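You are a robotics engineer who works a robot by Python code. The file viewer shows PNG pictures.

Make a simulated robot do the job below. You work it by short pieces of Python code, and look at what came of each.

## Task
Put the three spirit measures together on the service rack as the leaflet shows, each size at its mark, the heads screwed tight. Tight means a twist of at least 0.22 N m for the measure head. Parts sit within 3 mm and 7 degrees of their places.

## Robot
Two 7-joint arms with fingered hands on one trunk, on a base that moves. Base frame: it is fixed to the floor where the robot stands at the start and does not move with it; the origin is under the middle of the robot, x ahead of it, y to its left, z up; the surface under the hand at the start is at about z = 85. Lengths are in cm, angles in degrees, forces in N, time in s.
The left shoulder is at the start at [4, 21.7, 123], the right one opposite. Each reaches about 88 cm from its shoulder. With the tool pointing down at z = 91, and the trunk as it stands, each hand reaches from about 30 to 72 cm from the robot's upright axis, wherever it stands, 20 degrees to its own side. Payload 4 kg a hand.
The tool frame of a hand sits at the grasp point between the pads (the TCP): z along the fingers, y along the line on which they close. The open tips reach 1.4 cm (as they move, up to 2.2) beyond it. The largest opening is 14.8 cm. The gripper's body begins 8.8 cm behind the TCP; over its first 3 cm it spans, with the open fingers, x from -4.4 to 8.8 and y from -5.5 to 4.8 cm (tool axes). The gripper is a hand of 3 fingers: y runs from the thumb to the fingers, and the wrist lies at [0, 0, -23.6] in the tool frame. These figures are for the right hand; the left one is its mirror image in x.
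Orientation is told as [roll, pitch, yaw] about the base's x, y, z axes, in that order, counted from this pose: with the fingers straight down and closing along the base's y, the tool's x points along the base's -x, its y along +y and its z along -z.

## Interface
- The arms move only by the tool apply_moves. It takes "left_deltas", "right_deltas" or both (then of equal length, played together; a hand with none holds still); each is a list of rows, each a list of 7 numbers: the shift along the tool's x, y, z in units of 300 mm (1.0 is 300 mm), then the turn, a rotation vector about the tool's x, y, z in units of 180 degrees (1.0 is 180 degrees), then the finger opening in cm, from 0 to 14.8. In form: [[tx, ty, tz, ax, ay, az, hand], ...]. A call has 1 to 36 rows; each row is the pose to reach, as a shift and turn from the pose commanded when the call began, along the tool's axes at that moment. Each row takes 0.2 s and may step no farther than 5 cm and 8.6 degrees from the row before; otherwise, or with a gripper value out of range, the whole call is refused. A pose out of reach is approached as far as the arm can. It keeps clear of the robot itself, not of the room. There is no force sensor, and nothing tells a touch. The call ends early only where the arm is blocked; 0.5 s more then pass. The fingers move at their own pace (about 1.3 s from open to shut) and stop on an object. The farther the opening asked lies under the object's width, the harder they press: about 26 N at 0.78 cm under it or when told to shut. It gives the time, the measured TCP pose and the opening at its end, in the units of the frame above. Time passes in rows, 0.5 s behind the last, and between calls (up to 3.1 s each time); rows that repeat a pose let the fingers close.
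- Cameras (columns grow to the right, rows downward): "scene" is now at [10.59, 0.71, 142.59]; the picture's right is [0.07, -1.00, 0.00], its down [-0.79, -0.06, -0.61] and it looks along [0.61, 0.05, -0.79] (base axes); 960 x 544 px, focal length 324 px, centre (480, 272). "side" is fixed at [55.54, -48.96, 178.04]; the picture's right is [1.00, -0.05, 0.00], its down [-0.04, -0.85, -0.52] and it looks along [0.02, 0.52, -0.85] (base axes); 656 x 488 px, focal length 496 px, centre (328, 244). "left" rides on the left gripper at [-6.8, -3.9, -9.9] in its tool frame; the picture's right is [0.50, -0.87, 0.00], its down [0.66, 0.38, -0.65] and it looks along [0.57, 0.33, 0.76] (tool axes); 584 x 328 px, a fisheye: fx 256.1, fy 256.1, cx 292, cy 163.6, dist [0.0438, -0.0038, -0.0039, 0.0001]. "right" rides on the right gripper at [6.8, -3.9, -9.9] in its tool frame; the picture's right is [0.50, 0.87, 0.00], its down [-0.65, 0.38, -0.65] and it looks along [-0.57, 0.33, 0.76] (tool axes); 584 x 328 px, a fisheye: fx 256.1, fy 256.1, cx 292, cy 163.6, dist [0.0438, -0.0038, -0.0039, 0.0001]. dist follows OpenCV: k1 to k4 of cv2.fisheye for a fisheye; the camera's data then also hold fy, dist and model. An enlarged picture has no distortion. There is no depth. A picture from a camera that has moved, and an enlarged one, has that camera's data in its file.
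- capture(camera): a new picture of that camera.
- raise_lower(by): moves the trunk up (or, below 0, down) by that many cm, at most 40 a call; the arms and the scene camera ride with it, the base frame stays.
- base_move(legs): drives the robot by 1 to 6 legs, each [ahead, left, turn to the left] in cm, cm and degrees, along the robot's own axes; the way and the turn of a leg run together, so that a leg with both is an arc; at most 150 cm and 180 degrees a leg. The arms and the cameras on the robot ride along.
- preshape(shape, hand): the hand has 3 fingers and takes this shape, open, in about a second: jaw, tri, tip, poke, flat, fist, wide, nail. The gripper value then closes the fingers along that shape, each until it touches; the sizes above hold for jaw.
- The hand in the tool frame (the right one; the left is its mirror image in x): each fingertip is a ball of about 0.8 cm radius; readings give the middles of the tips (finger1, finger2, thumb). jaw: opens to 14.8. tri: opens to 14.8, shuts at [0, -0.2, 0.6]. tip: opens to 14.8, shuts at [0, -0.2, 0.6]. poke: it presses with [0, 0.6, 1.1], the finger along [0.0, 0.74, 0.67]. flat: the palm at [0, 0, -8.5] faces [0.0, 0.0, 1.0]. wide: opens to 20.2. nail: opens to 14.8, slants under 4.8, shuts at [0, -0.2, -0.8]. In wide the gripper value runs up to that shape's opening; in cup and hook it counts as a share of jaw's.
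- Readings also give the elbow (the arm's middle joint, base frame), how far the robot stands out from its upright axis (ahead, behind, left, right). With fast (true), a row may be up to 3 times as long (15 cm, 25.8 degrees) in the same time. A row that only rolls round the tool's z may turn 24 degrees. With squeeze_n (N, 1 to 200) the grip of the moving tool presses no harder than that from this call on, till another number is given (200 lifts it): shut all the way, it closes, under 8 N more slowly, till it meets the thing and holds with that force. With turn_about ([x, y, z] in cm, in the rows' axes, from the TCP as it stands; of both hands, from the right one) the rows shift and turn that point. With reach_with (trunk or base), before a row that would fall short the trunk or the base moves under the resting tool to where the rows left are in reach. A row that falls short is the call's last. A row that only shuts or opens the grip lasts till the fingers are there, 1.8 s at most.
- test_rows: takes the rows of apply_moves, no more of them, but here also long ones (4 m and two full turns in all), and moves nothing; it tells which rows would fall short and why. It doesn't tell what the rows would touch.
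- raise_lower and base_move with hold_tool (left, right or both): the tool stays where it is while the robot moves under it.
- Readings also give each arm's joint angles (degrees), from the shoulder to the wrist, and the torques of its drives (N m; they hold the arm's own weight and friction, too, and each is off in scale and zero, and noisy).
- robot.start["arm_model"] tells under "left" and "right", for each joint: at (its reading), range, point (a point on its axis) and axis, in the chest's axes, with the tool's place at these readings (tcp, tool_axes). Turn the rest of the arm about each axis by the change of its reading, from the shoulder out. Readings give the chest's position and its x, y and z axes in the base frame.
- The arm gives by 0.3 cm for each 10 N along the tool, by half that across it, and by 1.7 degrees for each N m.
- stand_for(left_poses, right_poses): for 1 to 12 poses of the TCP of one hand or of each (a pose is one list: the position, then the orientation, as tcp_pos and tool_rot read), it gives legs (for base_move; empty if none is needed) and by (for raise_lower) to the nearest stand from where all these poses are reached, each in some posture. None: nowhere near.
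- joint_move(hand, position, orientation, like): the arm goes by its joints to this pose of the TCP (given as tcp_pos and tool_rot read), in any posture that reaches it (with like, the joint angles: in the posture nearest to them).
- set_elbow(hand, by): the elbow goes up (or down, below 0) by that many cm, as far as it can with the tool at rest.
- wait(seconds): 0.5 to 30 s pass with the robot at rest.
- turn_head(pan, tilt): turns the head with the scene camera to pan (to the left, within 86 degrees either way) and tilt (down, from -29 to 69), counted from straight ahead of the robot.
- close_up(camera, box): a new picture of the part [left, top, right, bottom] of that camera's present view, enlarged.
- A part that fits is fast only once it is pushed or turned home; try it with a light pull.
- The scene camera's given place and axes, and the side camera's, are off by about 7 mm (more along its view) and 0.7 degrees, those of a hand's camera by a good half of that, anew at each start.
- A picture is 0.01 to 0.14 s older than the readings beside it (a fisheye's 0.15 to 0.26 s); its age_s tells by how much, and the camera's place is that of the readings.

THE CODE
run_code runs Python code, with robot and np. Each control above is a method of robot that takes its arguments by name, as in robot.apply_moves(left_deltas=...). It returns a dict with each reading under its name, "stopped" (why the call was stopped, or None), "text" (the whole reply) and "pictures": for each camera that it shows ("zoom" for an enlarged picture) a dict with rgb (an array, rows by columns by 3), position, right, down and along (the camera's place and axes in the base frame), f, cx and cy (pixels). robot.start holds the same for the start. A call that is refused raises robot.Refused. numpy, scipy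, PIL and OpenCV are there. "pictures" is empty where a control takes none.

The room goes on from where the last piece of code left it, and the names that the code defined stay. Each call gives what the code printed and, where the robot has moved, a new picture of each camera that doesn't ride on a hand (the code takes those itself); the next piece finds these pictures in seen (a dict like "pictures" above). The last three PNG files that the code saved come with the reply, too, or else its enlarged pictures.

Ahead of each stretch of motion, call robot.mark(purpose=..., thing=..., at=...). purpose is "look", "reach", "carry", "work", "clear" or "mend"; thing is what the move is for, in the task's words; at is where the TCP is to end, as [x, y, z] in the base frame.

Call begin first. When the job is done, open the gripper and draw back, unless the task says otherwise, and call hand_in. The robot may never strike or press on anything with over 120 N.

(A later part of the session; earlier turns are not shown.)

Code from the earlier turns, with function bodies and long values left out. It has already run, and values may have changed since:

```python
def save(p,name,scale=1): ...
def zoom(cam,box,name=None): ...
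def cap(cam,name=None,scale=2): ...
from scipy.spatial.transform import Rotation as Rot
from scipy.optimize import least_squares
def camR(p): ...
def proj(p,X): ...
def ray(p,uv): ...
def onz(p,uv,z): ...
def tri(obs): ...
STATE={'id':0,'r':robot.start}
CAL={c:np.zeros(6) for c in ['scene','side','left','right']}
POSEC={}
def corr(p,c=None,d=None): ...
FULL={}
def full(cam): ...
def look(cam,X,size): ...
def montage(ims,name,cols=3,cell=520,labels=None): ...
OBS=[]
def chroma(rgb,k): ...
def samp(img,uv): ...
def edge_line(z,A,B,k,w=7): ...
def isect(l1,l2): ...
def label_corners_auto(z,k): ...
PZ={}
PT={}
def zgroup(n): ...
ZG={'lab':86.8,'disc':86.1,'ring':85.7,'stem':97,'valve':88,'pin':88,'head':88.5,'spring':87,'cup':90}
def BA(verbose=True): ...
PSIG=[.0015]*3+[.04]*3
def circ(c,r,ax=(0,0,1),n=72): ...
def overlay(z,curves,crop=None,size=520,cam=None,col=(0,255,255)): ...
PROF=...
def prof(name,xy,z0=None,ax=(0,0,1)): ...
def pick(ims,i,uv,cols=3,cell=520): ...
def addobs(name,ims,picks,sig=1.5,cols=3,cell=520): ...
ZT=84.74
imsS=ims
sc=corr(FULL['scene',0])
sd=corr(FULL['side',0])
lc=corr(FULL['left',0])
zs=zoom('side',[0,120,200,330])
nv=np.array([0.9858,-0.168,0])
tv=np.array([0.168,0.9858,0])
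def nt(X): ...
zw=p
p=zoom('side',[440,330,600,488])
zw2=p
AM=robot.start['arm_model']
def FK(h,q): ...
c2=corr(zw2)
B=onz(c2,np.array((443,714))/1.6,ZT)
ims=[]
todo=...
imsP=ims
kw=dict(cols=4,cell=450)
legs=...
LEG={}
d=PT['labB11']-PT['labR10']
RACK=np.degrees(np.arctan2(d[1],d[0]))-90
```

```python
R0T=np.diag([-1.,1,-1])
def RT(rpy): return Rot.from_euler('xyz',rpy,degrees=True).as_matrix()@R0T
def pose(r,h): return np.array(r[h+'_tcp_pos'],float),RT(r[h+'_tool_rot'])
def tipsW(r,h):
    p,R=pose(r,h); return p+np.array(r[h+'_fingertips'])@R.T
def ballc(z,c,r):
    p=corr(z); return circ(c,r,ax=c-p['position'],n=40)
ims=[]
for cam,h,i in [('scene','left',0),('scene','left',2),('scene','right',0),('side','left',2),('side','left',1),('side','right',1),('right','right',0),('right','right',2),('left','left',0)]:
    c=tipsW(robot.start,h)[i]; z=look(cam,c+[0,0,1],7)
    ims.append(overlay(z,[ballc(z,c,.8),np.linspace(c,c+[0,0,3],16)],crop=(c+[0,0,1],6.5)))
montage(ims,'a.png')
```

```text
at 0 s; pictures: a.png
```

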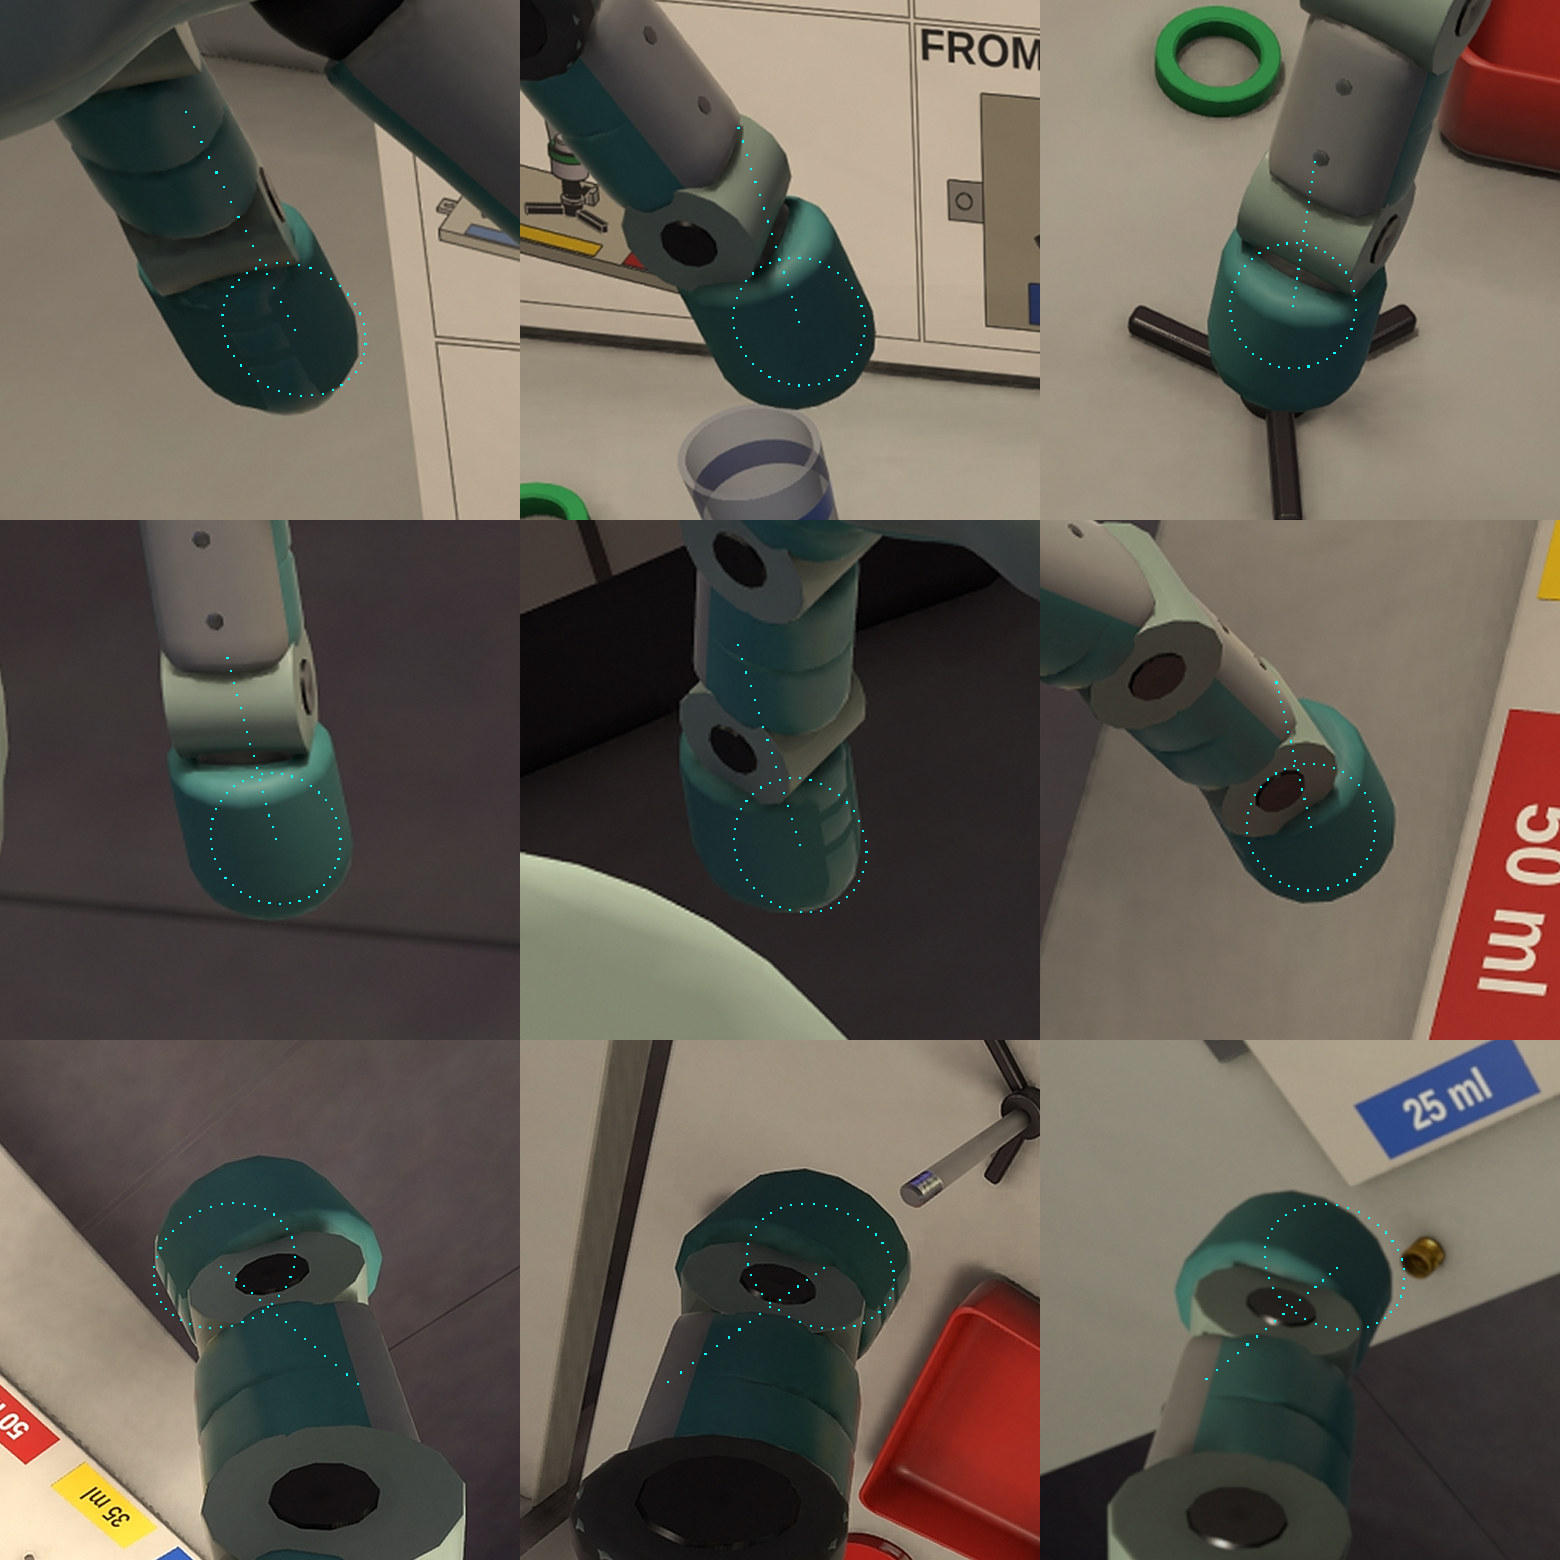

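```python
sc=corr(FULL['scene',0]); ims=[]
zr=zoom('right',[330,0,584,200]); zr['cam']='right'; zr['state']=0
zl2=zoom('left',[320,0,584,200]); zl2['cam']='left'; zl2['state']=0
outl=[(283,505),(300,465),(320,430),(355,402),(400,389),(480,393),(560,399),(620,420),(660,470),(685,530)]
W=np.array([onz(sc,u,110) for u in outl]); print(W[:,:2].round(1).tolist())
Wd=np.concatenate([np.linspace(W[i],W[i+1],10) for i in range(len(W)-1)])
cur=[Wd,Wd-[0,0,25],Wd-[0,0,50]]
ims=[overlay(zs,cur,size=800),overlay(zl2,cur,size=800),overlay(zr,cur,size=800)]
montage(ims,'a.png',cols=2,cell=800)
```

```text
[[10.6, 16.2], [13.4, 16.0], [16.3, 15.3], [18.9, 12.8], [20.5, 8.8], [20.7, 0.9], [20.8, -6.9], [19.3, -12.3], [15.5, -15.0], [11.5, -15.9]]
at 0 s; pictures: a.png
```

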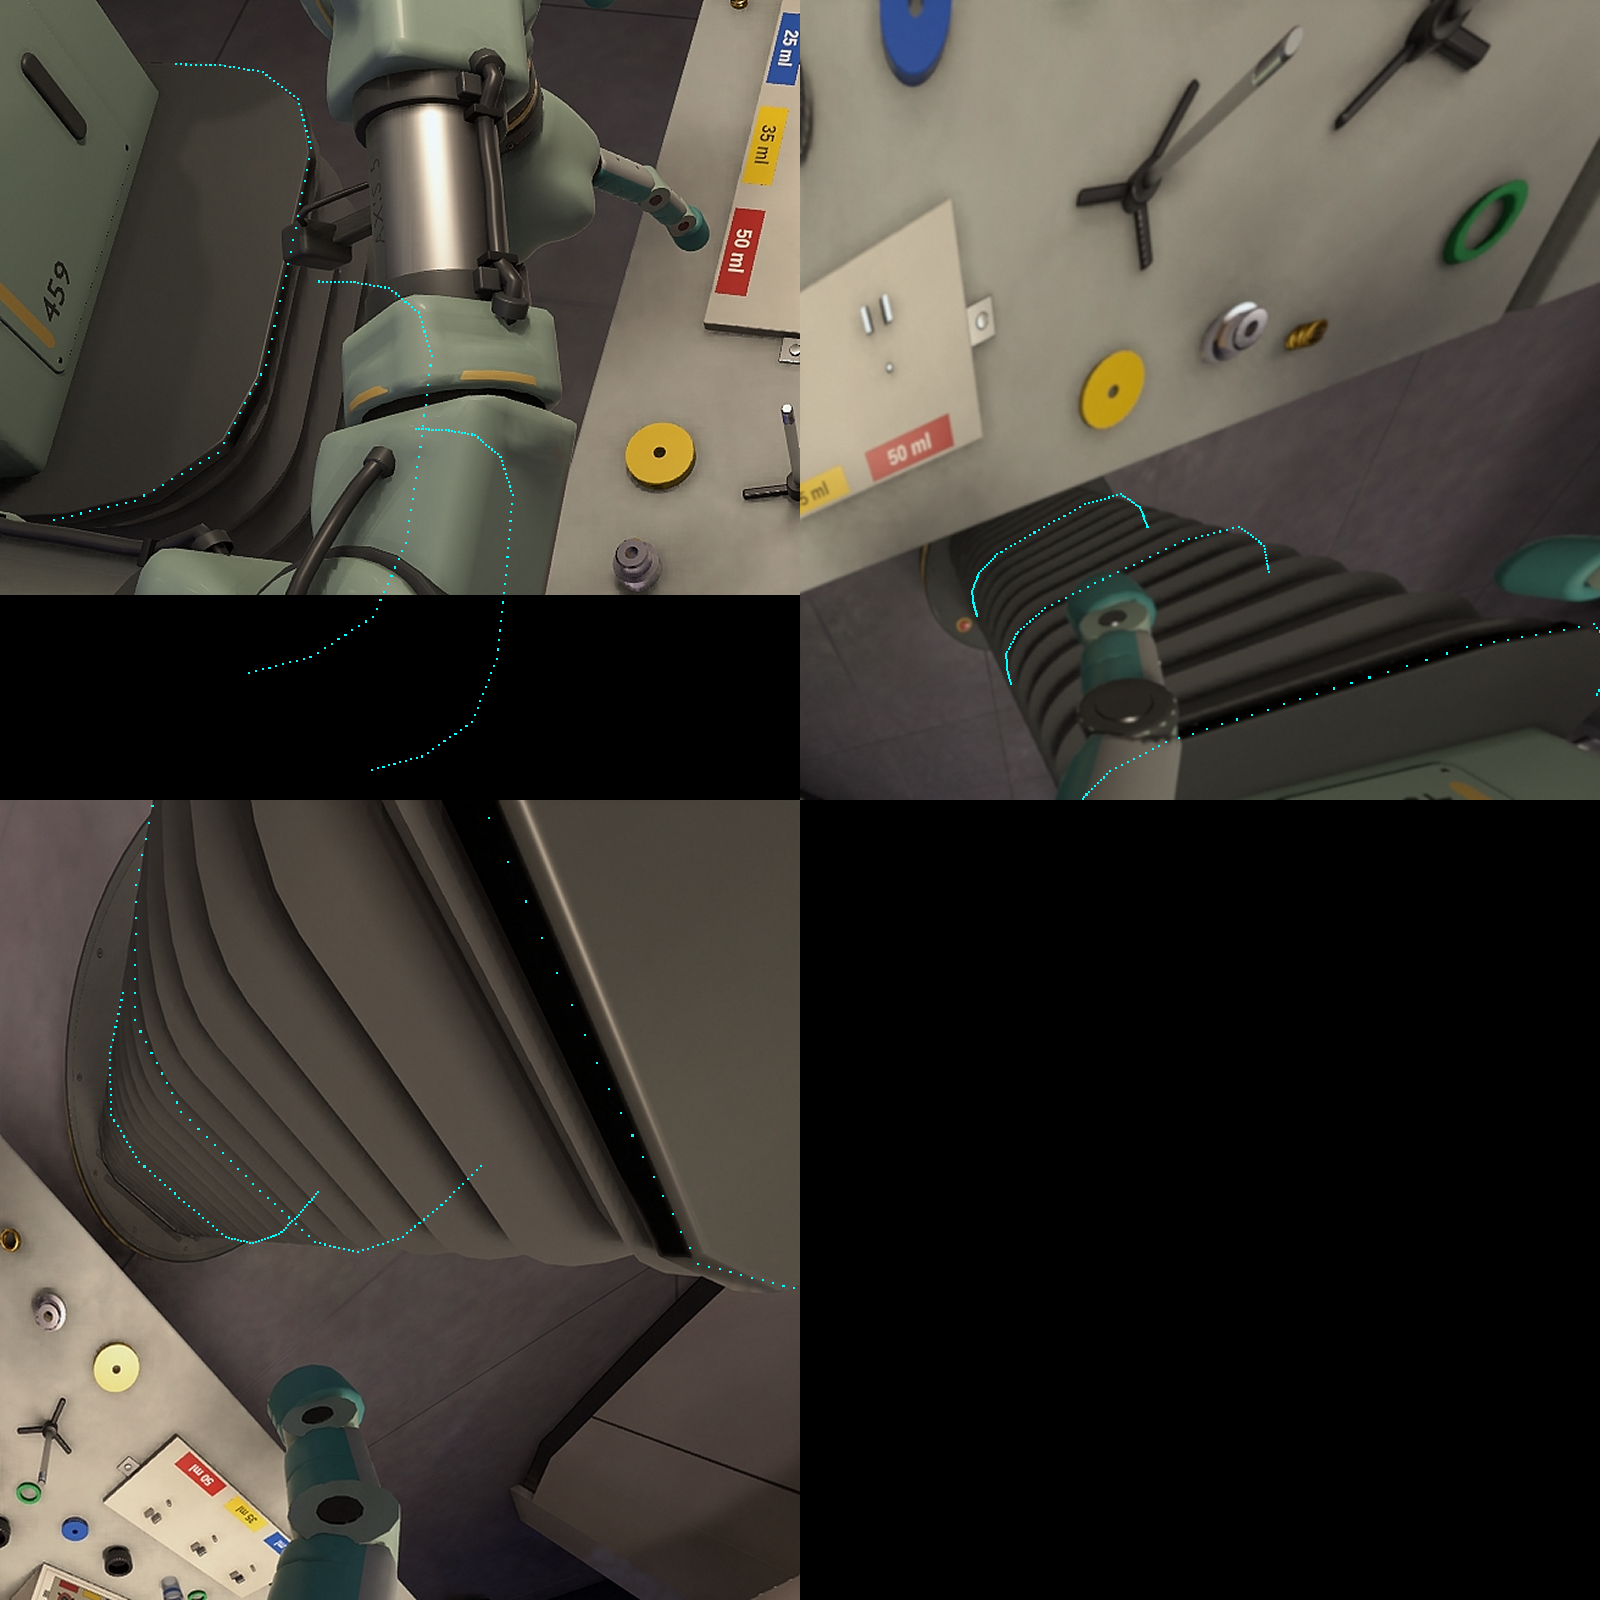

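```python
FAZ={'right':[30,150,270],'left':[150,30,270]}
def fpt(h,i,rho,tau,z):
    a=np.radians(FAZ[h][i]); return np.array([rho*np.cos(a)-tau*np.sin(a),rho*np.sin(a)+tau*np.cos(a),z])
def T2W(r,h,v): p,R=pose(r,h); return p+np.asarray(v)@R.T
ims=[]; FL=[('scene','left',0),('scene','left',1),('scene','left',2),('scene','right',0),('scene','right',1),('scene','right',2),('side','left',2),('side','left',1),('side','left',0),('side','right',1),('right','right',0),('right','right',2),('left','left',0),('left','left',2),('right','right',1),('left','left',1)]
for cam,h,i in FL:
    c=T2W(robot.start,h,fpt(h,i,8,0,-2.3)); z=look(cam,c,9)
    ims.append(overlay(z,[],crop=(c,8.5 if cam in('scene','side') else 7.5),size=600))
montage(ims[:9],'a.png',cell=600,labels=FL[:9]); montage(ims[9:],'b.png',cell=600,labels=FL[9:]); imsF=ims
```

```text
at 0 s; pictures: a.png, b.png
```

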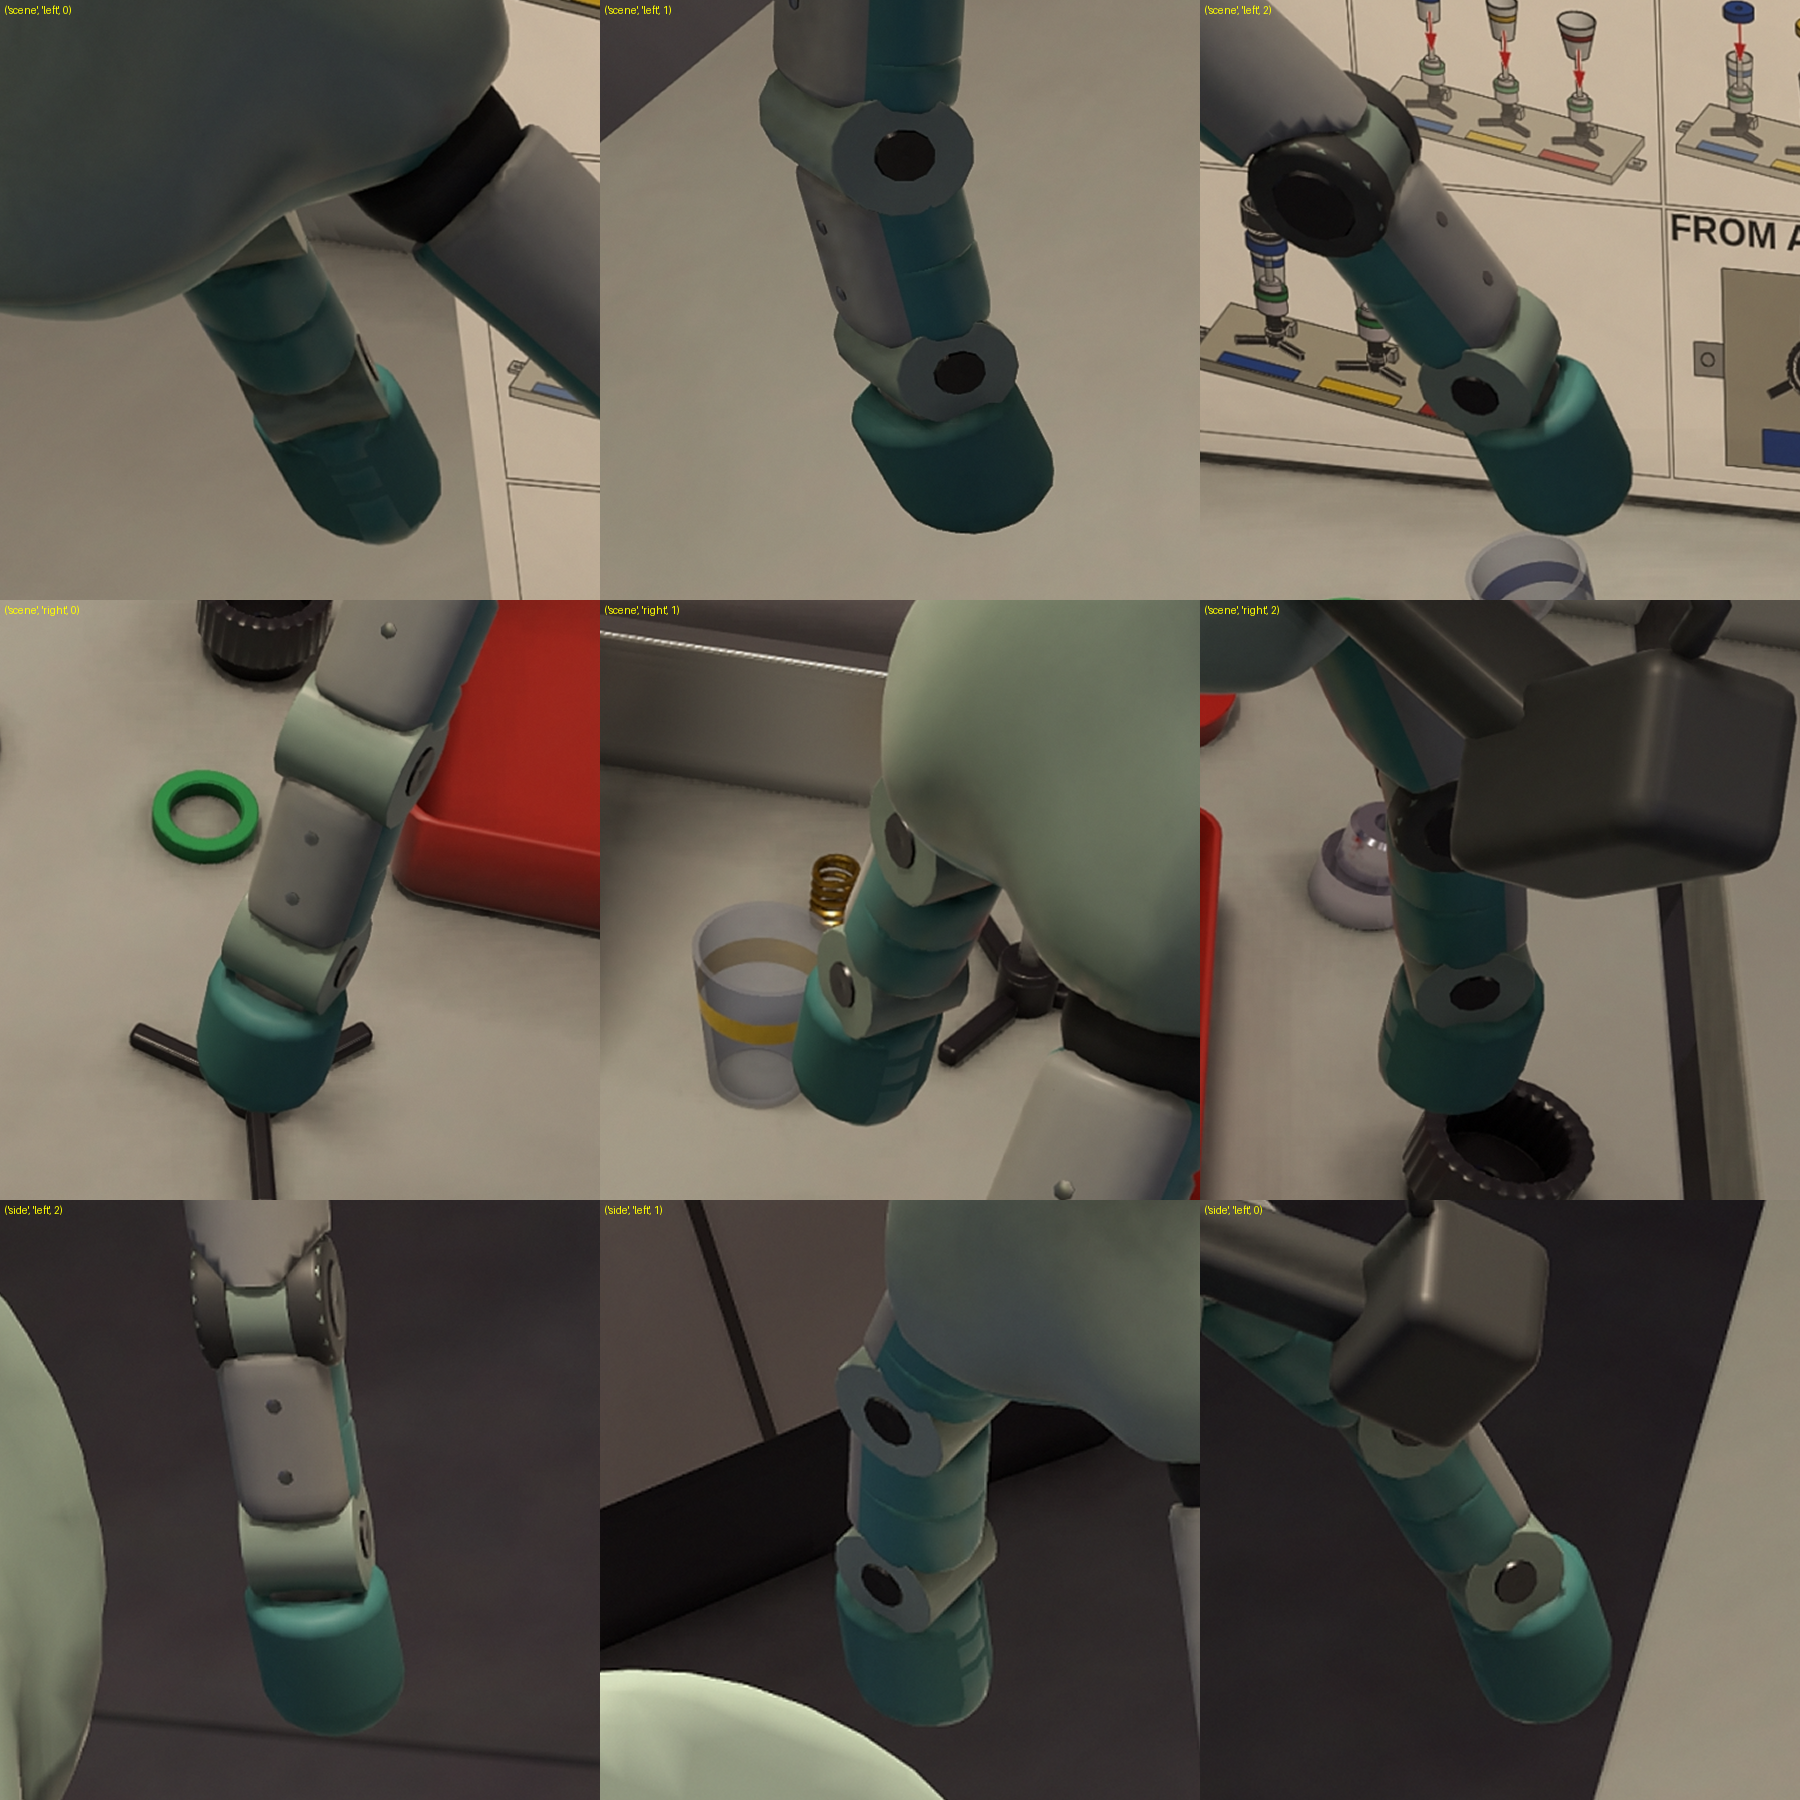

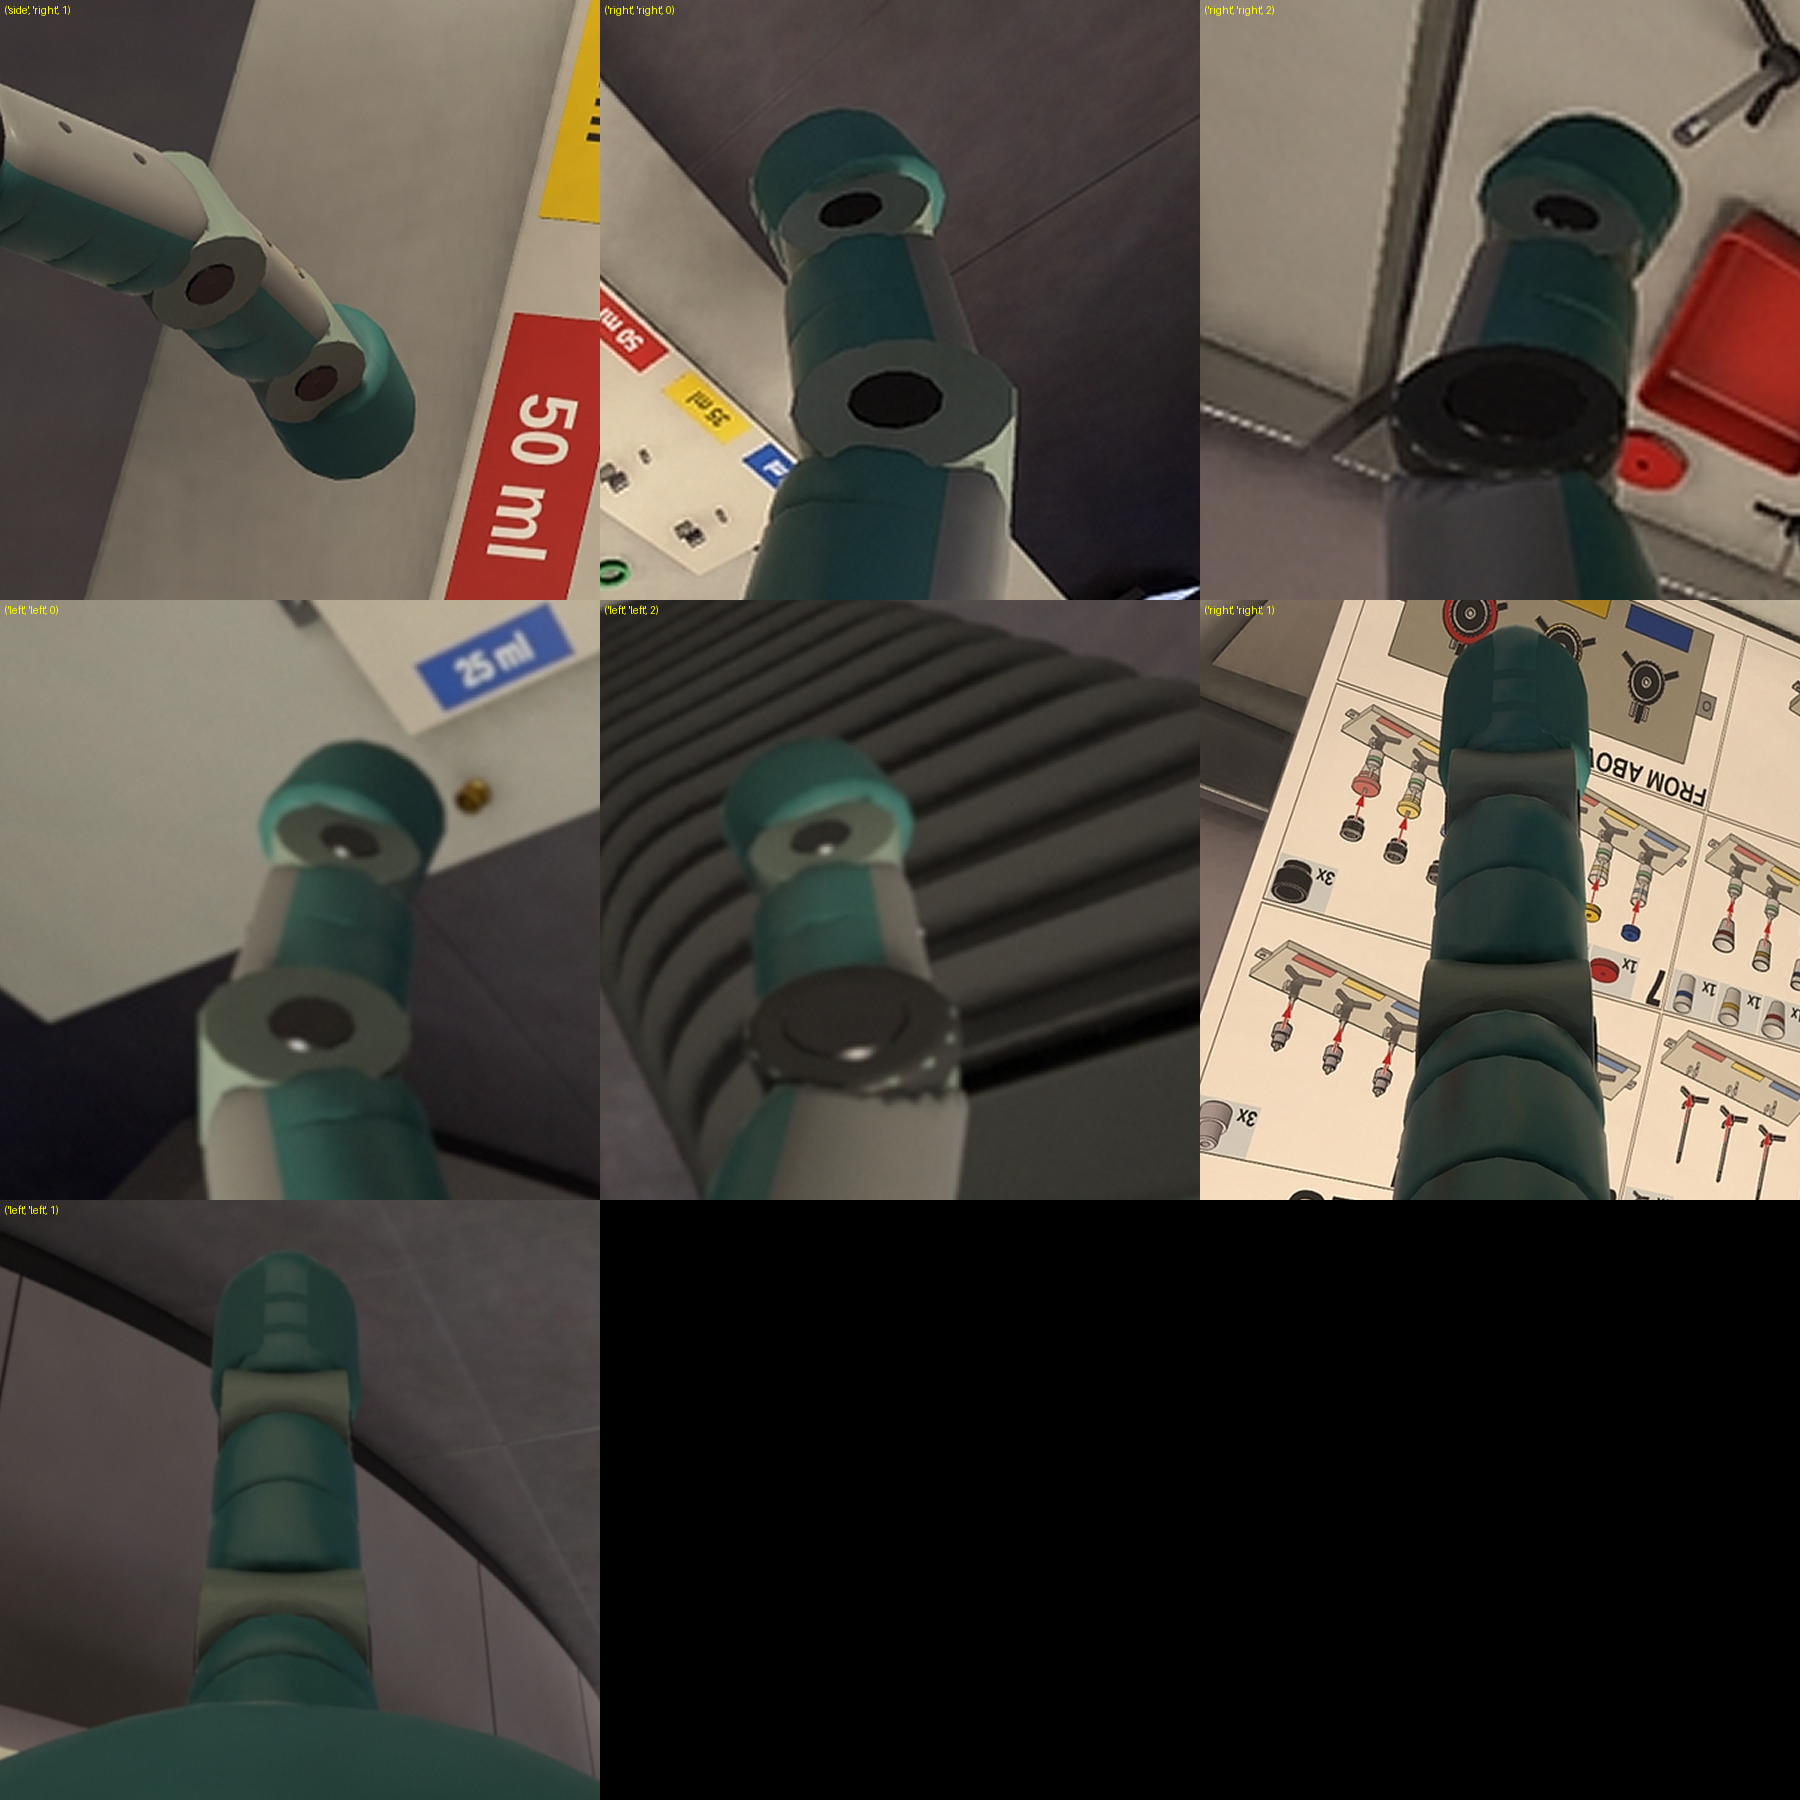

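```python
al=np.radians(40.85); c30,s30=np.cos(np.pi/6),0.5
MR={'right':np.array([[s30,c30,0],[-np.cos(al)*c30,np.cos(al)*s30,-np.sin(al)],[-np.sin(al)*c30,np.sin(al)*s30,np.cos(al)]]),
    'left':np.array([[s30,-c30,0],[np.cos(al)*c30,np.cos(al)*s30,-np.sin(al)],[np.sin(al)*c30,np.sin(al)*s30,np.cos(al)]])}
MP={'right':np.array([6.8,-3.925,-9.9]),'left':np.array([-6.8,-3.925,-9.9])}
def toolpose(h,state=None,d=None):
    """tool pose from the hand camera's given pose (+ fitted noise)"""
    p=full(h) if state is None else FULL[h,state]
    q=corr(p,c=np.zeros(6),d=d); R=camR(q).T@MR[h]
    return q['position']-R@MP[h],R
def rpy(R): return Rot.from_matrix(R@R0T).as_euler('xyz',degrees=True)
FP={'D':np.array([8.3,0.9,-1.3]),'M':np.array([7.3,1.0,-4.3]),'s1':np.array([8.6,0,-3.6]),'s2':np.array([8.9,0,-2.6])}
fp=[(0,'D',(367,358),3),(1,'M',(905,155),1),(1,'D',(960,372),1),(1,'s1',(822,228),1.5),(1,'s2',(841,294),1.5),(2,'D',(1475,395),1),(2,'s1',(1442,219),1.5),(2,'s2',(1488,279),1.5),
(3,'M',(421,771),2),(3,'D',(346,968),2),(3,'s1',(311,838),1),(3,'s2',(292,899),1),(4,'M',(900,843),2),(4,'D',(842,985),2),(5,'D',(1475,993),1),(6,'D',(365,1535),3),(6,'s1',(274,1406),1),(6,'s2',(285,1478),1),
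(7,'M',(887,1421),1),(7,'D',(881,1584),1),(8,'D',(1516,1582),1),(9,'M',(210,285),1),(9,'D',(316,383),1),(10,'D',(850,210),1),(10,'M',(896,399),1),(11,'D',(1566,212),1),(12,'D',(350,841),1),(12,'M',(312,1022),1),(13,'D',(821,836),1)]
TOOLOBS=[]
for i,k,uv,sg in fp:
    L,j=(imsF[:9],i) if i<9 else (imsF[9:],i-9)
    z,u=pick(L,j,uv,3,600); cam,h,fi=FL[i]
    p,R=toolpose(h,0); v=R.T@(z['position']-p); a=np.radians(FAZ[h][fi]); side=np.sign(-v[0]*np.sin(a)+v[1]*np.cos(a))
    TOOLOBS.append((k,z,u,1.5*sg/L[j].info['map'][2],h,a,side if k in 'DM' else 0))
def BA(verbose=True,psig=None):
    psig=PSIG if psig is None else psig
    names=sorted({o[0] for o in OBS}); groups=sorted({zgroup(n) for n in names})
    for n in names:
        if n not in PT:
            o=[o for o in OBS if o[0]==n][0]; PT[n]=onz(corr(o[1]),o[2],ZG[zgroup(n)])
    cams=list(CAL); ALL=OBS+TOOLOBS; fn=sorted({o[0] for o in TOOLOBS})
    poses=sorted({(o[1]['cam'],o[1]['state']) for o in ALL if o[1]['cam']!='side'}|{(o[4],o[1]['state']) for o in TOOLOBS})
    x0=np.concatenate([CAL[c] for c in cams]+[POSEC.get(k,np.zeros(6)) for k in poses]+[PT[n][:2] for n in names]+[[ZG[g] for g in groups]]+[FP[k] for k in fn])
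    ic={c:6*i for i,c in enumerate(cams)}; ip={k:24+6*i for i,k in enumerate(poses)}; o0=24+6*len(poses)
    iN={n:o0+2*i for i,n in enumerate(names)}; ig={g:o0+2*len(names)+i for i,g in enumerate(groups)}; o1=o0+2*len(names)+len(groups)
    iF={k:o1+3*i for i,k in enumerate(fn)}; f0=np.concatenate([FP[k] for k in fn])
    R0=np.array([camR(o[1]) for o in ALL]); T0=np.array([o[1]['position'] for o in ALL]); F=np.array([o[1]['f'] for o in ALL]); C=np.array([[o[1]['cx'],o[1]['cy']] for o in ALL])
    UV=np.array([o[2] for o in ALL]); SG=np.array([o[3] for o in ALL]); a6=np.arange(6)
    IC=np.array([ic[o[1]['cam']] for o in ALL])[:,None]+a6
    IP=np.array([ip.get((o[1]['cam'],o[1]['state']),0) for o in ALL])[:,None]+a6; HP=np.array([o[1]['cam']!='side' for o in ALL])[:,None]
    IX=np.array([[iN[o[0]],iN[o[0]]+1,ig[zgroup(o[0])]] for o in OBS])
    tR=np.array([camR(FULL[o[4],o[1]['state']]) for o in TOOLOBS]); tP=np.array([FULL[o[4],o[1]['state']]['position'] for o in TOOLOBS])
    tI=np.array([ip[o[4],o[1]['state']] for o in TOOLOBS])[:,None]+a6; tF=np.array([iF[o[0]] for o in TOOLOBS])[:,None]+np.arange(3)
    ta=np.array([o[5] for o in TOOLOBS]); ts=np.array([o[6] for o in TOOLOBS]); tMR=np.array([MR[o[4]] for o in TOOLOBS]); tMP=np.array([MP[o[4]] for o in TOOLOBS])
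    sc={'scene':[.009]*3+[.5,.5,.8],'side':[.009]*3+[.5,.5,.8],'left':[.005]*3+[.3,.3,.45],'right':[.005]*3+[.3,.3,.45]}
    sg=np.concatenate([sc[c] for c in cams]+[psig]*len(poses))
    def rp(x):
        f=x[tF]; v=np.stack([f[:,0]*np.cos(ta)-ts*f[:,1]*np.sin(ta),f[:,0]*np.sin(ta)+ts*f[:,1]*np.cos(ta),f[:,2]],1)
        q=np.einsum('nij,nj->ni',tMR,v-tMP); d=x[tI]; q=Rot.from_rotvec(d[:,:3]).apply(q)+d[:,3:]
        X=np.concatenate([x[IX],np.einsum('nji,nj->ni',tR,q)+tP])
        v=x[IC]+x[IP]*HP
        q=np.einsum('nij,nj->ni',R0,X-T0)-v[:,3:]
        q=Rot.from_rotvec(-v[:,:3]).apply(q)
        return (C+F[:,None]*q[:,:2]/q[:,2:]-UV)
    def res(x):
        e=(rp(x)/SG[:,None]).ravel(); e=np.sign(e)*np.sqrt(2*4*(np.sqrt(1+e**2/4)-1))
        return np.concatenate([e,x[:o0]/sg,(x[o1:]-f0)/3])
    s=least_squares(res,x0,x_scale='jac',method='lm')
    x=s.x; cov=np.linalg.inv(s.jac.T@s.jac); sd=np.sqrt(np.diag(cov))
    for c in cams: CAL[c]=x[ic[c]:ic[c]+6].copy()
    for k in poses: POSEC[k]=x[ip[k]:ip[k]+6].copy()
    for g in groups: ZG[g]=x[ig[g]]
    for k in fn: FP[k]=x[iF[k]:iF[k]+3].copy()
    for n in names: PT[n]=np.array([x[iN[n]],x[iN[n]+1],ZG[zgroup(n)]])
    e=rp(x); en=np.linalg.norm(e,axis=1)/SG
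    if verbose:
        print('rms',np.sqrt((en**2).mean()/2),'n',len(ALL),'cost',s.cost)
        for c in cams: print(c,np.degrees(CAL[c][:3]),CAL[c][3:],'sd',np.degrees(sd[ic[c]:ic[c]+3]),sd[ic[c]+3:ic[c]+6])
        for k in poses[-12:]: print('  ',k,np.degrees(POSEC[k][:3]),POSEC[k][3:])
        for i in np.argsort(-en)[:4]: print('  worst',ALL[i][0],ALL[i][1]['cam'],ALL[i][1]['state'],e[i],round(en[i],1))
        for n in names:
            if verbose==2 or n.startswith(('pin','stem')): print(n,PT[n],sd[[iN[n],iN[n]+1,ig[zgroup(n)]]])
    return e
e=BA(); print(FP)
for h in ['left','right']: p,R=toolpose(h,0); print(h,p,rpy(R),robot.start[h+'_tcp_pos'])
```

```text
rms 0.5410128021919167 n 128 cost 47.84300084242995
scene [-0.29  0.16  0.01] [ 0.6  -0.16  0.15] sd [0.1 0.1 0.1] [0.06 0.15 0.19]
side [-0.09  0.37  0.2 ] [ 0.2   0.11 -0.57] sd [0.04 0.06 0.06] [0.1  0.14 0.25]
left [ 0.19 -0.58 -0.04] [ 0.07 -0.27 -0.96] sd [0.07 0.08 0.06] [0.02 0.15 0.17]
right [ 0.   -0.06 -0.15] [ 0.35 -0.43 -0.17] sd [0.07 0.08 0.06] [0.02 0.15 0.17]
   ('left', 0) [-0.04 -0.03  0.04] [0.04 0.05 0.02]
   ('right', 0) [ 0.05 -0.07  0.06] [-0.02  0.03  0.06]
   ('scene', 0) [-0.01  0.    0.  ] [ 0. -0.  0.]
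  worst headR scene 0 [ 0.49 -6.08] 2.2
  worst pinR side 0 [-0.47  2.04] 1.6
  worst ringM right 0 [0.85 1.62] 1.6
  worst pinB side 0 [-0.02  2.01] 1.5
pinB [54.03 37.5  86.93] [0.07 0.09 0.24]
pinR [50.15 15.74 86.93] [0.05 0.05 0.24]
pinY [52.09 26.62 86.93] [0.06 0.07 0.24]
stem1top [48.98 -4.13 97.05] [0.04 0.05 0.23]
stem2top [ 46.11 -19.84  97.05] [0.05 0.07 0.23]
stem3top [83.64 -9.56 97.05] [0.11 0.08 0.23]
{'D': array([ 7.9 ,  0.81, -1.46]), 'M': array([ 6.72,  0.9 , -4.69]), 's1': array([ 7.91,  0.  , -3.86]), 's2': array([ 8.28,  0.  , -2.89])}
left [ 39.32  22.49 117.61] [-0.05  0.11  0.02] [39.34, 22.36, 117.7]
right [ 37.69  -6.34 114.78] [-0.03  0.11 -0.04] [37.83, -6.15, 114.88]
at 0 s; pictures: none, as the robot has not moved
```

```python
ZT=ZG['lab']-1.2; print('ZT',ZT,ZG)
CMD={}; GAP={'left':14.8,'right':14.8}; LOG=[]
def resync(h,yaw_near=None):
    p,R=toolpose(h); y=rpy(R)[2]
    if yaw_near is None and h in CMD: yaw_near=CMD[h]['yaw']
    if yaw_near is not None: y+=360*np.round((yaw_near-y)/360)
    CMD[h]={'p':p,'yaw':y,'tilt':np.zeros(2)}
for h in ['left','right']: resync(h); CMD[h]['yaw']=0.0
def V(p,yaw=None,v=4.6,r=0,gap=None,w=8.2): return dict(p=np.array(p,float),yaw=yaw,v=v,r=r,gap=gap,w=w)
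def plan(h,vias,acc=1.6,n=None):
    P=[np.r_[CMD[h]['p'],CMD[h]['yaw']]]; g=GAP[h]; G=[]
    for q in vias:
        P.append(np.r_[q['p'],P[-1][3] if q['yaw'] is None else q['yaw']])
        if q['gap'] is not None: g=q['gap']
        G.append(g)
    P=np.array(P); K=np.array([1,1,1,0.35]); L=np.linalg.norm(np.diff(P,axis=0)*K,axis=1)+1e-9; m=len(vias)
    ri=[0]+[min(vias[i]['r'],L[i]*(.5 if i>0 and vias[i-1]['r']>0 else .95)) for i in range(m-1)]+[0]
    ro=[0]+[min(vias[i]['r'],L[i+1]*(.5 if i<m-2 and vias[i+1]['r']>0 else .95)) for i in range(m-1)]+[0]
    S=[P[0]]; seg=[0]
    for i in range(m):
        d=(P[i+1]-P[i])/L[i]; a=P[i]+d*ro[i]; b=P[i+1]-d*ri[i+1]
        k=max(2,int((L[i]-ro[i]-ri[i+1])/0.03))
        for t in np.linspace(0,1,k+1)[1:]: S.append(a+(b-a)*t); seg.append(i)
        if ri[i+1]>0:
            c=P[i+1]+(P[i+2]-P[i+1])/L[i+1]*ro[i+1]; k=max(4,int((ri[i+1]+ro[i+1])/0.03))
            for t in np.linspace(0,1,k+1)[1:]: S.append((1-t)**2*b+2*t*(1-t)*P[i+1]+t*t*c); seg.append(i if t<.5 else i+1)
    S=np.array(S); seg=np.array(seg); D=np.diff(S,axis=0); ds=np.linalg.norm(D*K,axis=1)+1e-9
    dl=np.linalg.norm(D[:,:3],axis=1)+1e-12; dy=np.abs(D[:,3])+1e-12
    vm=np.minimum(np.array([vias[i]['v'] for i in seg[1:]])*ds/dl,np.array([vias[i]['w'] for i in seg[1:]])*ds/dy)
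    T=D*K/ds[:,None]; kap=np.r_[0,np.linalg.norm(np.diff(T,axis=0),axis=1)/np.maximum(ds[1:],0.02)]
    vm=np.minimum(vm,np.maximum(np.sqrt(1.3*acc/(kap+1e-9)),0.3))
    v=np.r_[0,np.minimum(vm[:-1],vm[1:]),0]
    for i in range(len(ds)): v[i+1]=min(v[i+1],np.sqrt(v[i]**2+2*acc*ds[i]))
    for i in range(len(ds))[::-1]: v[i]=min(v[i],np.sqrt(v[i+1]**2+2*acc*ds[i]))
    t=np.r_[0,np.cumsum(2*ds/(v[:-1]+v[1:]+1e-9))]; N=max(1,int(np.ceil(t[-1]-0.02)),n or 0)
    tt=np.linspace(0,t[-1],N+1)[1:]
    out=np.stack([np.interp(tt,t,S[:,j]) for j in range(4)],1)
    gs=np.array([G[seg[min(len(seg)-1,np.searchsorted(t,x-1e-9))]] for x in tt])
    return np.c_[out,gs]
def torows(h,tr,tilt=None):
    c=CMD[h]; R0=RT([*c['tilt'],c['yaw']]) if not c['tilt'].any() else Rot.from_rotvec(np.radians([*c['tilt'],0])).as_matrix()@RT([0,0,c['yaw']])
    rows=[]; t1=c['tilt'] if tilt is None else np.asarray(tilt,float)
    for i,q in enumerate(tr):
        tl=c['tilt']+(t1-c['tilt'])*(i+1)/len(tr)
        R=Rot.from_rotvec(np.radians([*tl,0])).as_matrix()@RT([0,0,q[3]])
        rv=Rot.from_matrix(R0.T@R).as_rotvec()
        rows.append([*(R0.T@(q[:3]-c['p'])/30),*(rv/np.pi),q[4]])
    return [[float(x) for x in r] for r in rows]
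def newstate(r):
    STATE['id']+=1; STATE['r']=r; LOG.append(r)
def report(h):
    r=STATE['r']; p,R=toolpose(h); c=CMD[h]
    tips=np.array(r[h+'_fingertips'])
    print(h,'cmd',c['p'],round(c['yaw'],1),'| cam-cmd',p-c['p'],(rpy(R)-[0,0,c['yaw']]+180)%360-180,'| read-cmd',np.array(r[h+'_tcp_pos'])-c['p'],'| gap',r[h+'_finger_gap'])
    print('   q',r[h+'_joint angles'],'elbow',r[h+'_elbow'],'tips',tips.round(2).tolist(),'tq',r[h+'_joint torques'],'chest',r['chest position'],'t',r['clock'])
def run(trs,tilt=None,quiet=False,**kw):
    N=max(len(t) for t in trs.values()); trs={h:np.r_[t,np.repeat(t[-1:],N-len(t),0)] for h,t in trs.items()}
    for k in range(0,N,36):
        part={h:t[k:k+36] for h,t in trs.items()}
        r=robot.apply_moves(**{h+'_deltas':torows(h,t,tilt) for h,t in part.items()},**kw); newstate(r)
        for h,t in part.items():
            CMD[h]['p']=t[-1,:3].copy(); CMD[h]['yaw']=t[-1,3]; GAP[h]=t[-1,4]
            if tilt is not None: CMD[h]['tilt']=np.array(tilt,float)
        if r['stopped']: print('STOPPED',r['stopped'],r['text'][:600]); break
    if not quiet or r['stopped']:
        for h in trs: report(h)
    return r
def go(h,vias,**kw): return run({h:plan(h,vias)},**kw)
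def test(h,vias):
    tr=plan(h,vias); r=robot.test_rows(**{h+'_deltas':torows(h,tr[:36])}); print(len(tr),'rows:',r['text']); return tr
def xyz(n,z): return np.r_[PT[n][:2],z]
HS=7.0   # TCP over the stem's foot
vl=[V(xyz('stem1top',103),-25,r=7,gap=4.0),V(xyz('stem1top',ZT+HS),v=3)]
vr=[V([44,-26.5,106],0,gap=4.0)]
trl=test('left',vl); trr=test('right',vr); print(trl); print(trr)
```

```text
ZT 84.60929588923504 {'lab': np.float64(85.80929588923505), 'disc': np.float64(85.74551014250274), 'ring': np.float64(85.33857005535816), 'stem': np.float64(97.05003202779834), 'valve': np.float64(87.83323741226675), 'pin': np.float64(86.92513662832921), 'head': np.float64(87.74781372819966), 'spring': np.float64(86.569287087573), 'cup': np.float64(89.38040844857161)}
13 rows: left hand would fall short: row 10, 11, 12, 13 (row 10: the arm would meet the other arm; short by 1.3 cm and 0.0 degrees; the last pose is in reach with the trunk moved by 5.0 cm; with reach_with the robot looks for a place from which the rows are in reach)
left fingertips at the last pose, as now bent (base frame): [[57.1, -3.6, 91.2], [44.2, 2.4, 91.2], [45.4, -11.7, 91.2]]
8 rows: every row is in reach
right fingertips at the last pose, as now bent (base frame): [[36.9, -22.4, 105.6], [51.1, -22.4, 105.6], [44.0, -34.7, 105.6]]
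[[ 39.56  21.85 117.26  -0.6    4.  ]
 [ 40.26  19.92 116.2   -2.41   4.  ]
 [ 41.42  16.72 114.44  -5.42   4.  ]
 [ 42.81  12.88 112.34  -9.02   4.  ]
 [ 44.2    9.05 110.23 -12.62   4.  ]
 [ 45.59   5.21 108.13 -16.22   4.  ]
 [ 46.98   1.38 106.02 -19.82   4.  ]
 [ 48.14  -1.82 103.37 -22.82   4.  ]
 [ 48.7   -3.35 100.67 -24.27   4.  ]
 [ 48.95  -4.03  97.77 -24.91   4.  ]
 [ 48.98  -4.13  94.78 -25.     4.  ]
 [ 48.98  -4.13  92.41 -25.     4.  ]
 [ 48.98  -4.13  91.61 -25.     4.  ]]
[[ 37.9   -7.02 114.49   0.     4.  ]
 [ 38.54  -9.06 113.6    0.     4.  ]
 [ 39.6  -12.45 112.12   0.     4.  ]
 [ 40.84 -16.42 110.39   0.     4.  ]
 [ 42.09 -20.4  108.66   0.     4.  ]
 [ 43.15 -23.79 107.18   0.     4.  ]
 [ 43.79 -25.82 106.3    0.     4.  ]
 [ 44.   -26.5  106.     0.     4.  ]]
at 0 s; pictures: scene, side
```

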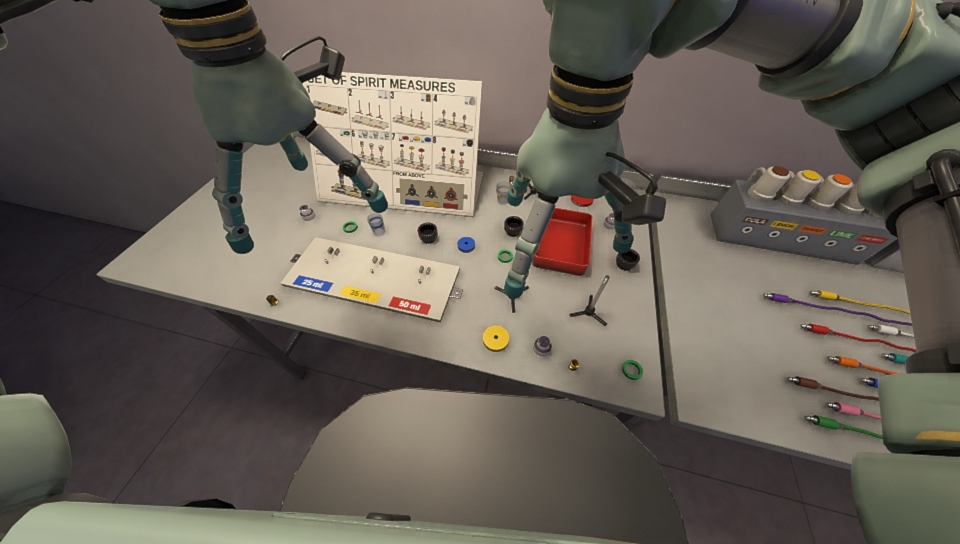

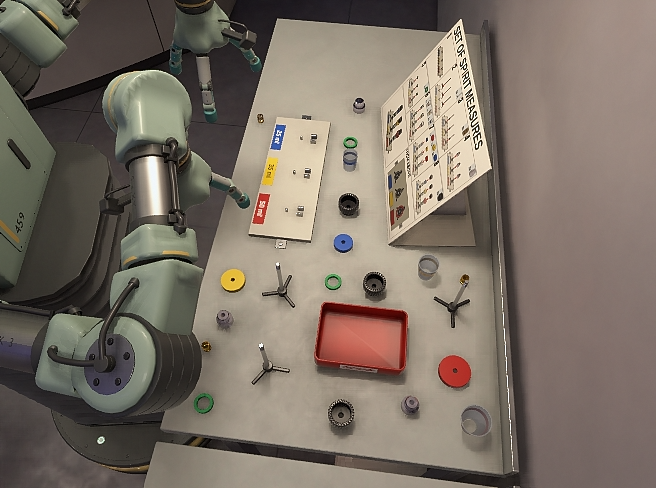

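```python
N=len(trl); trr2=np.r_[trr,np.repeat(trr[-1:],N-len(trr),0)]
t=robot.test_rows(left_deltas=torows('left',trl),right_deltas=torows('right',trr2))['text']; print(t)
if 'short' not in t:
    robot.mark(purpose='reach',thing='stem of the 25 ml measure',at=xyz('stem1top',ZT+HS).tolist())
    r=run({'left':trl,'right':trr})
    cap('left','a.png',1.6)
```

```text
every row is in reach
left fingertips at the last pose, as now bent (base frame): [[57.1, -3.6, 91.2], [44.2, 2.4, 91.2], [45.4, -11.7, 91.2]]
right fingertips at the last pose, as now bent (base frame): [[36.9, -22.4, 105.6], [51.1, -22.4, 105.6], [44.0, -34.7, 105.6]]
left cmd [48.98 -4.13 91.61] -25.0 | cam-cmd [-0.15 -0.2   0.23] [-0.19  0.17 -0.17] | read-cmd [-0.08 -0.1   0.28] | gap 4.07
   q [83.1, 6.0, -93.6, 84.8, -128.5, 102.6, -67.9] elbow [40.53, 22.33, 117.96] tips [[-2.46, 1.4, 0.59], [2.45, 1.29, 0.52], [0.03, -2.79, 0.55]] tq [19.26, -1.28, 5.29, 1.52, -0.07, -0.09, 0.01] chest [0.67, -0.27, 122.86] t 3.9
right cmd [ 44.  -26.5 106. ] 0.0 | cam-cmd [-0.11 -0.24  0.11] [-0.02  0.08 -0.06] | read-cmd [ 0.02 -0.19  0.15] | gap 4.04
   q [95.8, 53.6, -84.2, 115.0, -124.2, 121.3, 110.4] elbow [27.85, -49.42, 125.66] tips [[2.42, 1.37, 0.58], [-2.49, 1.35, 0.66], [0.02, -2.78, 0.55]] tq [13.5, -0.05, 4.59, -0.37, -0.04, -0.04, -0.35] chest [0.67, -0.27, 122.86] t 3.9
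at 4 s; pictures: scene, side, a.png
```

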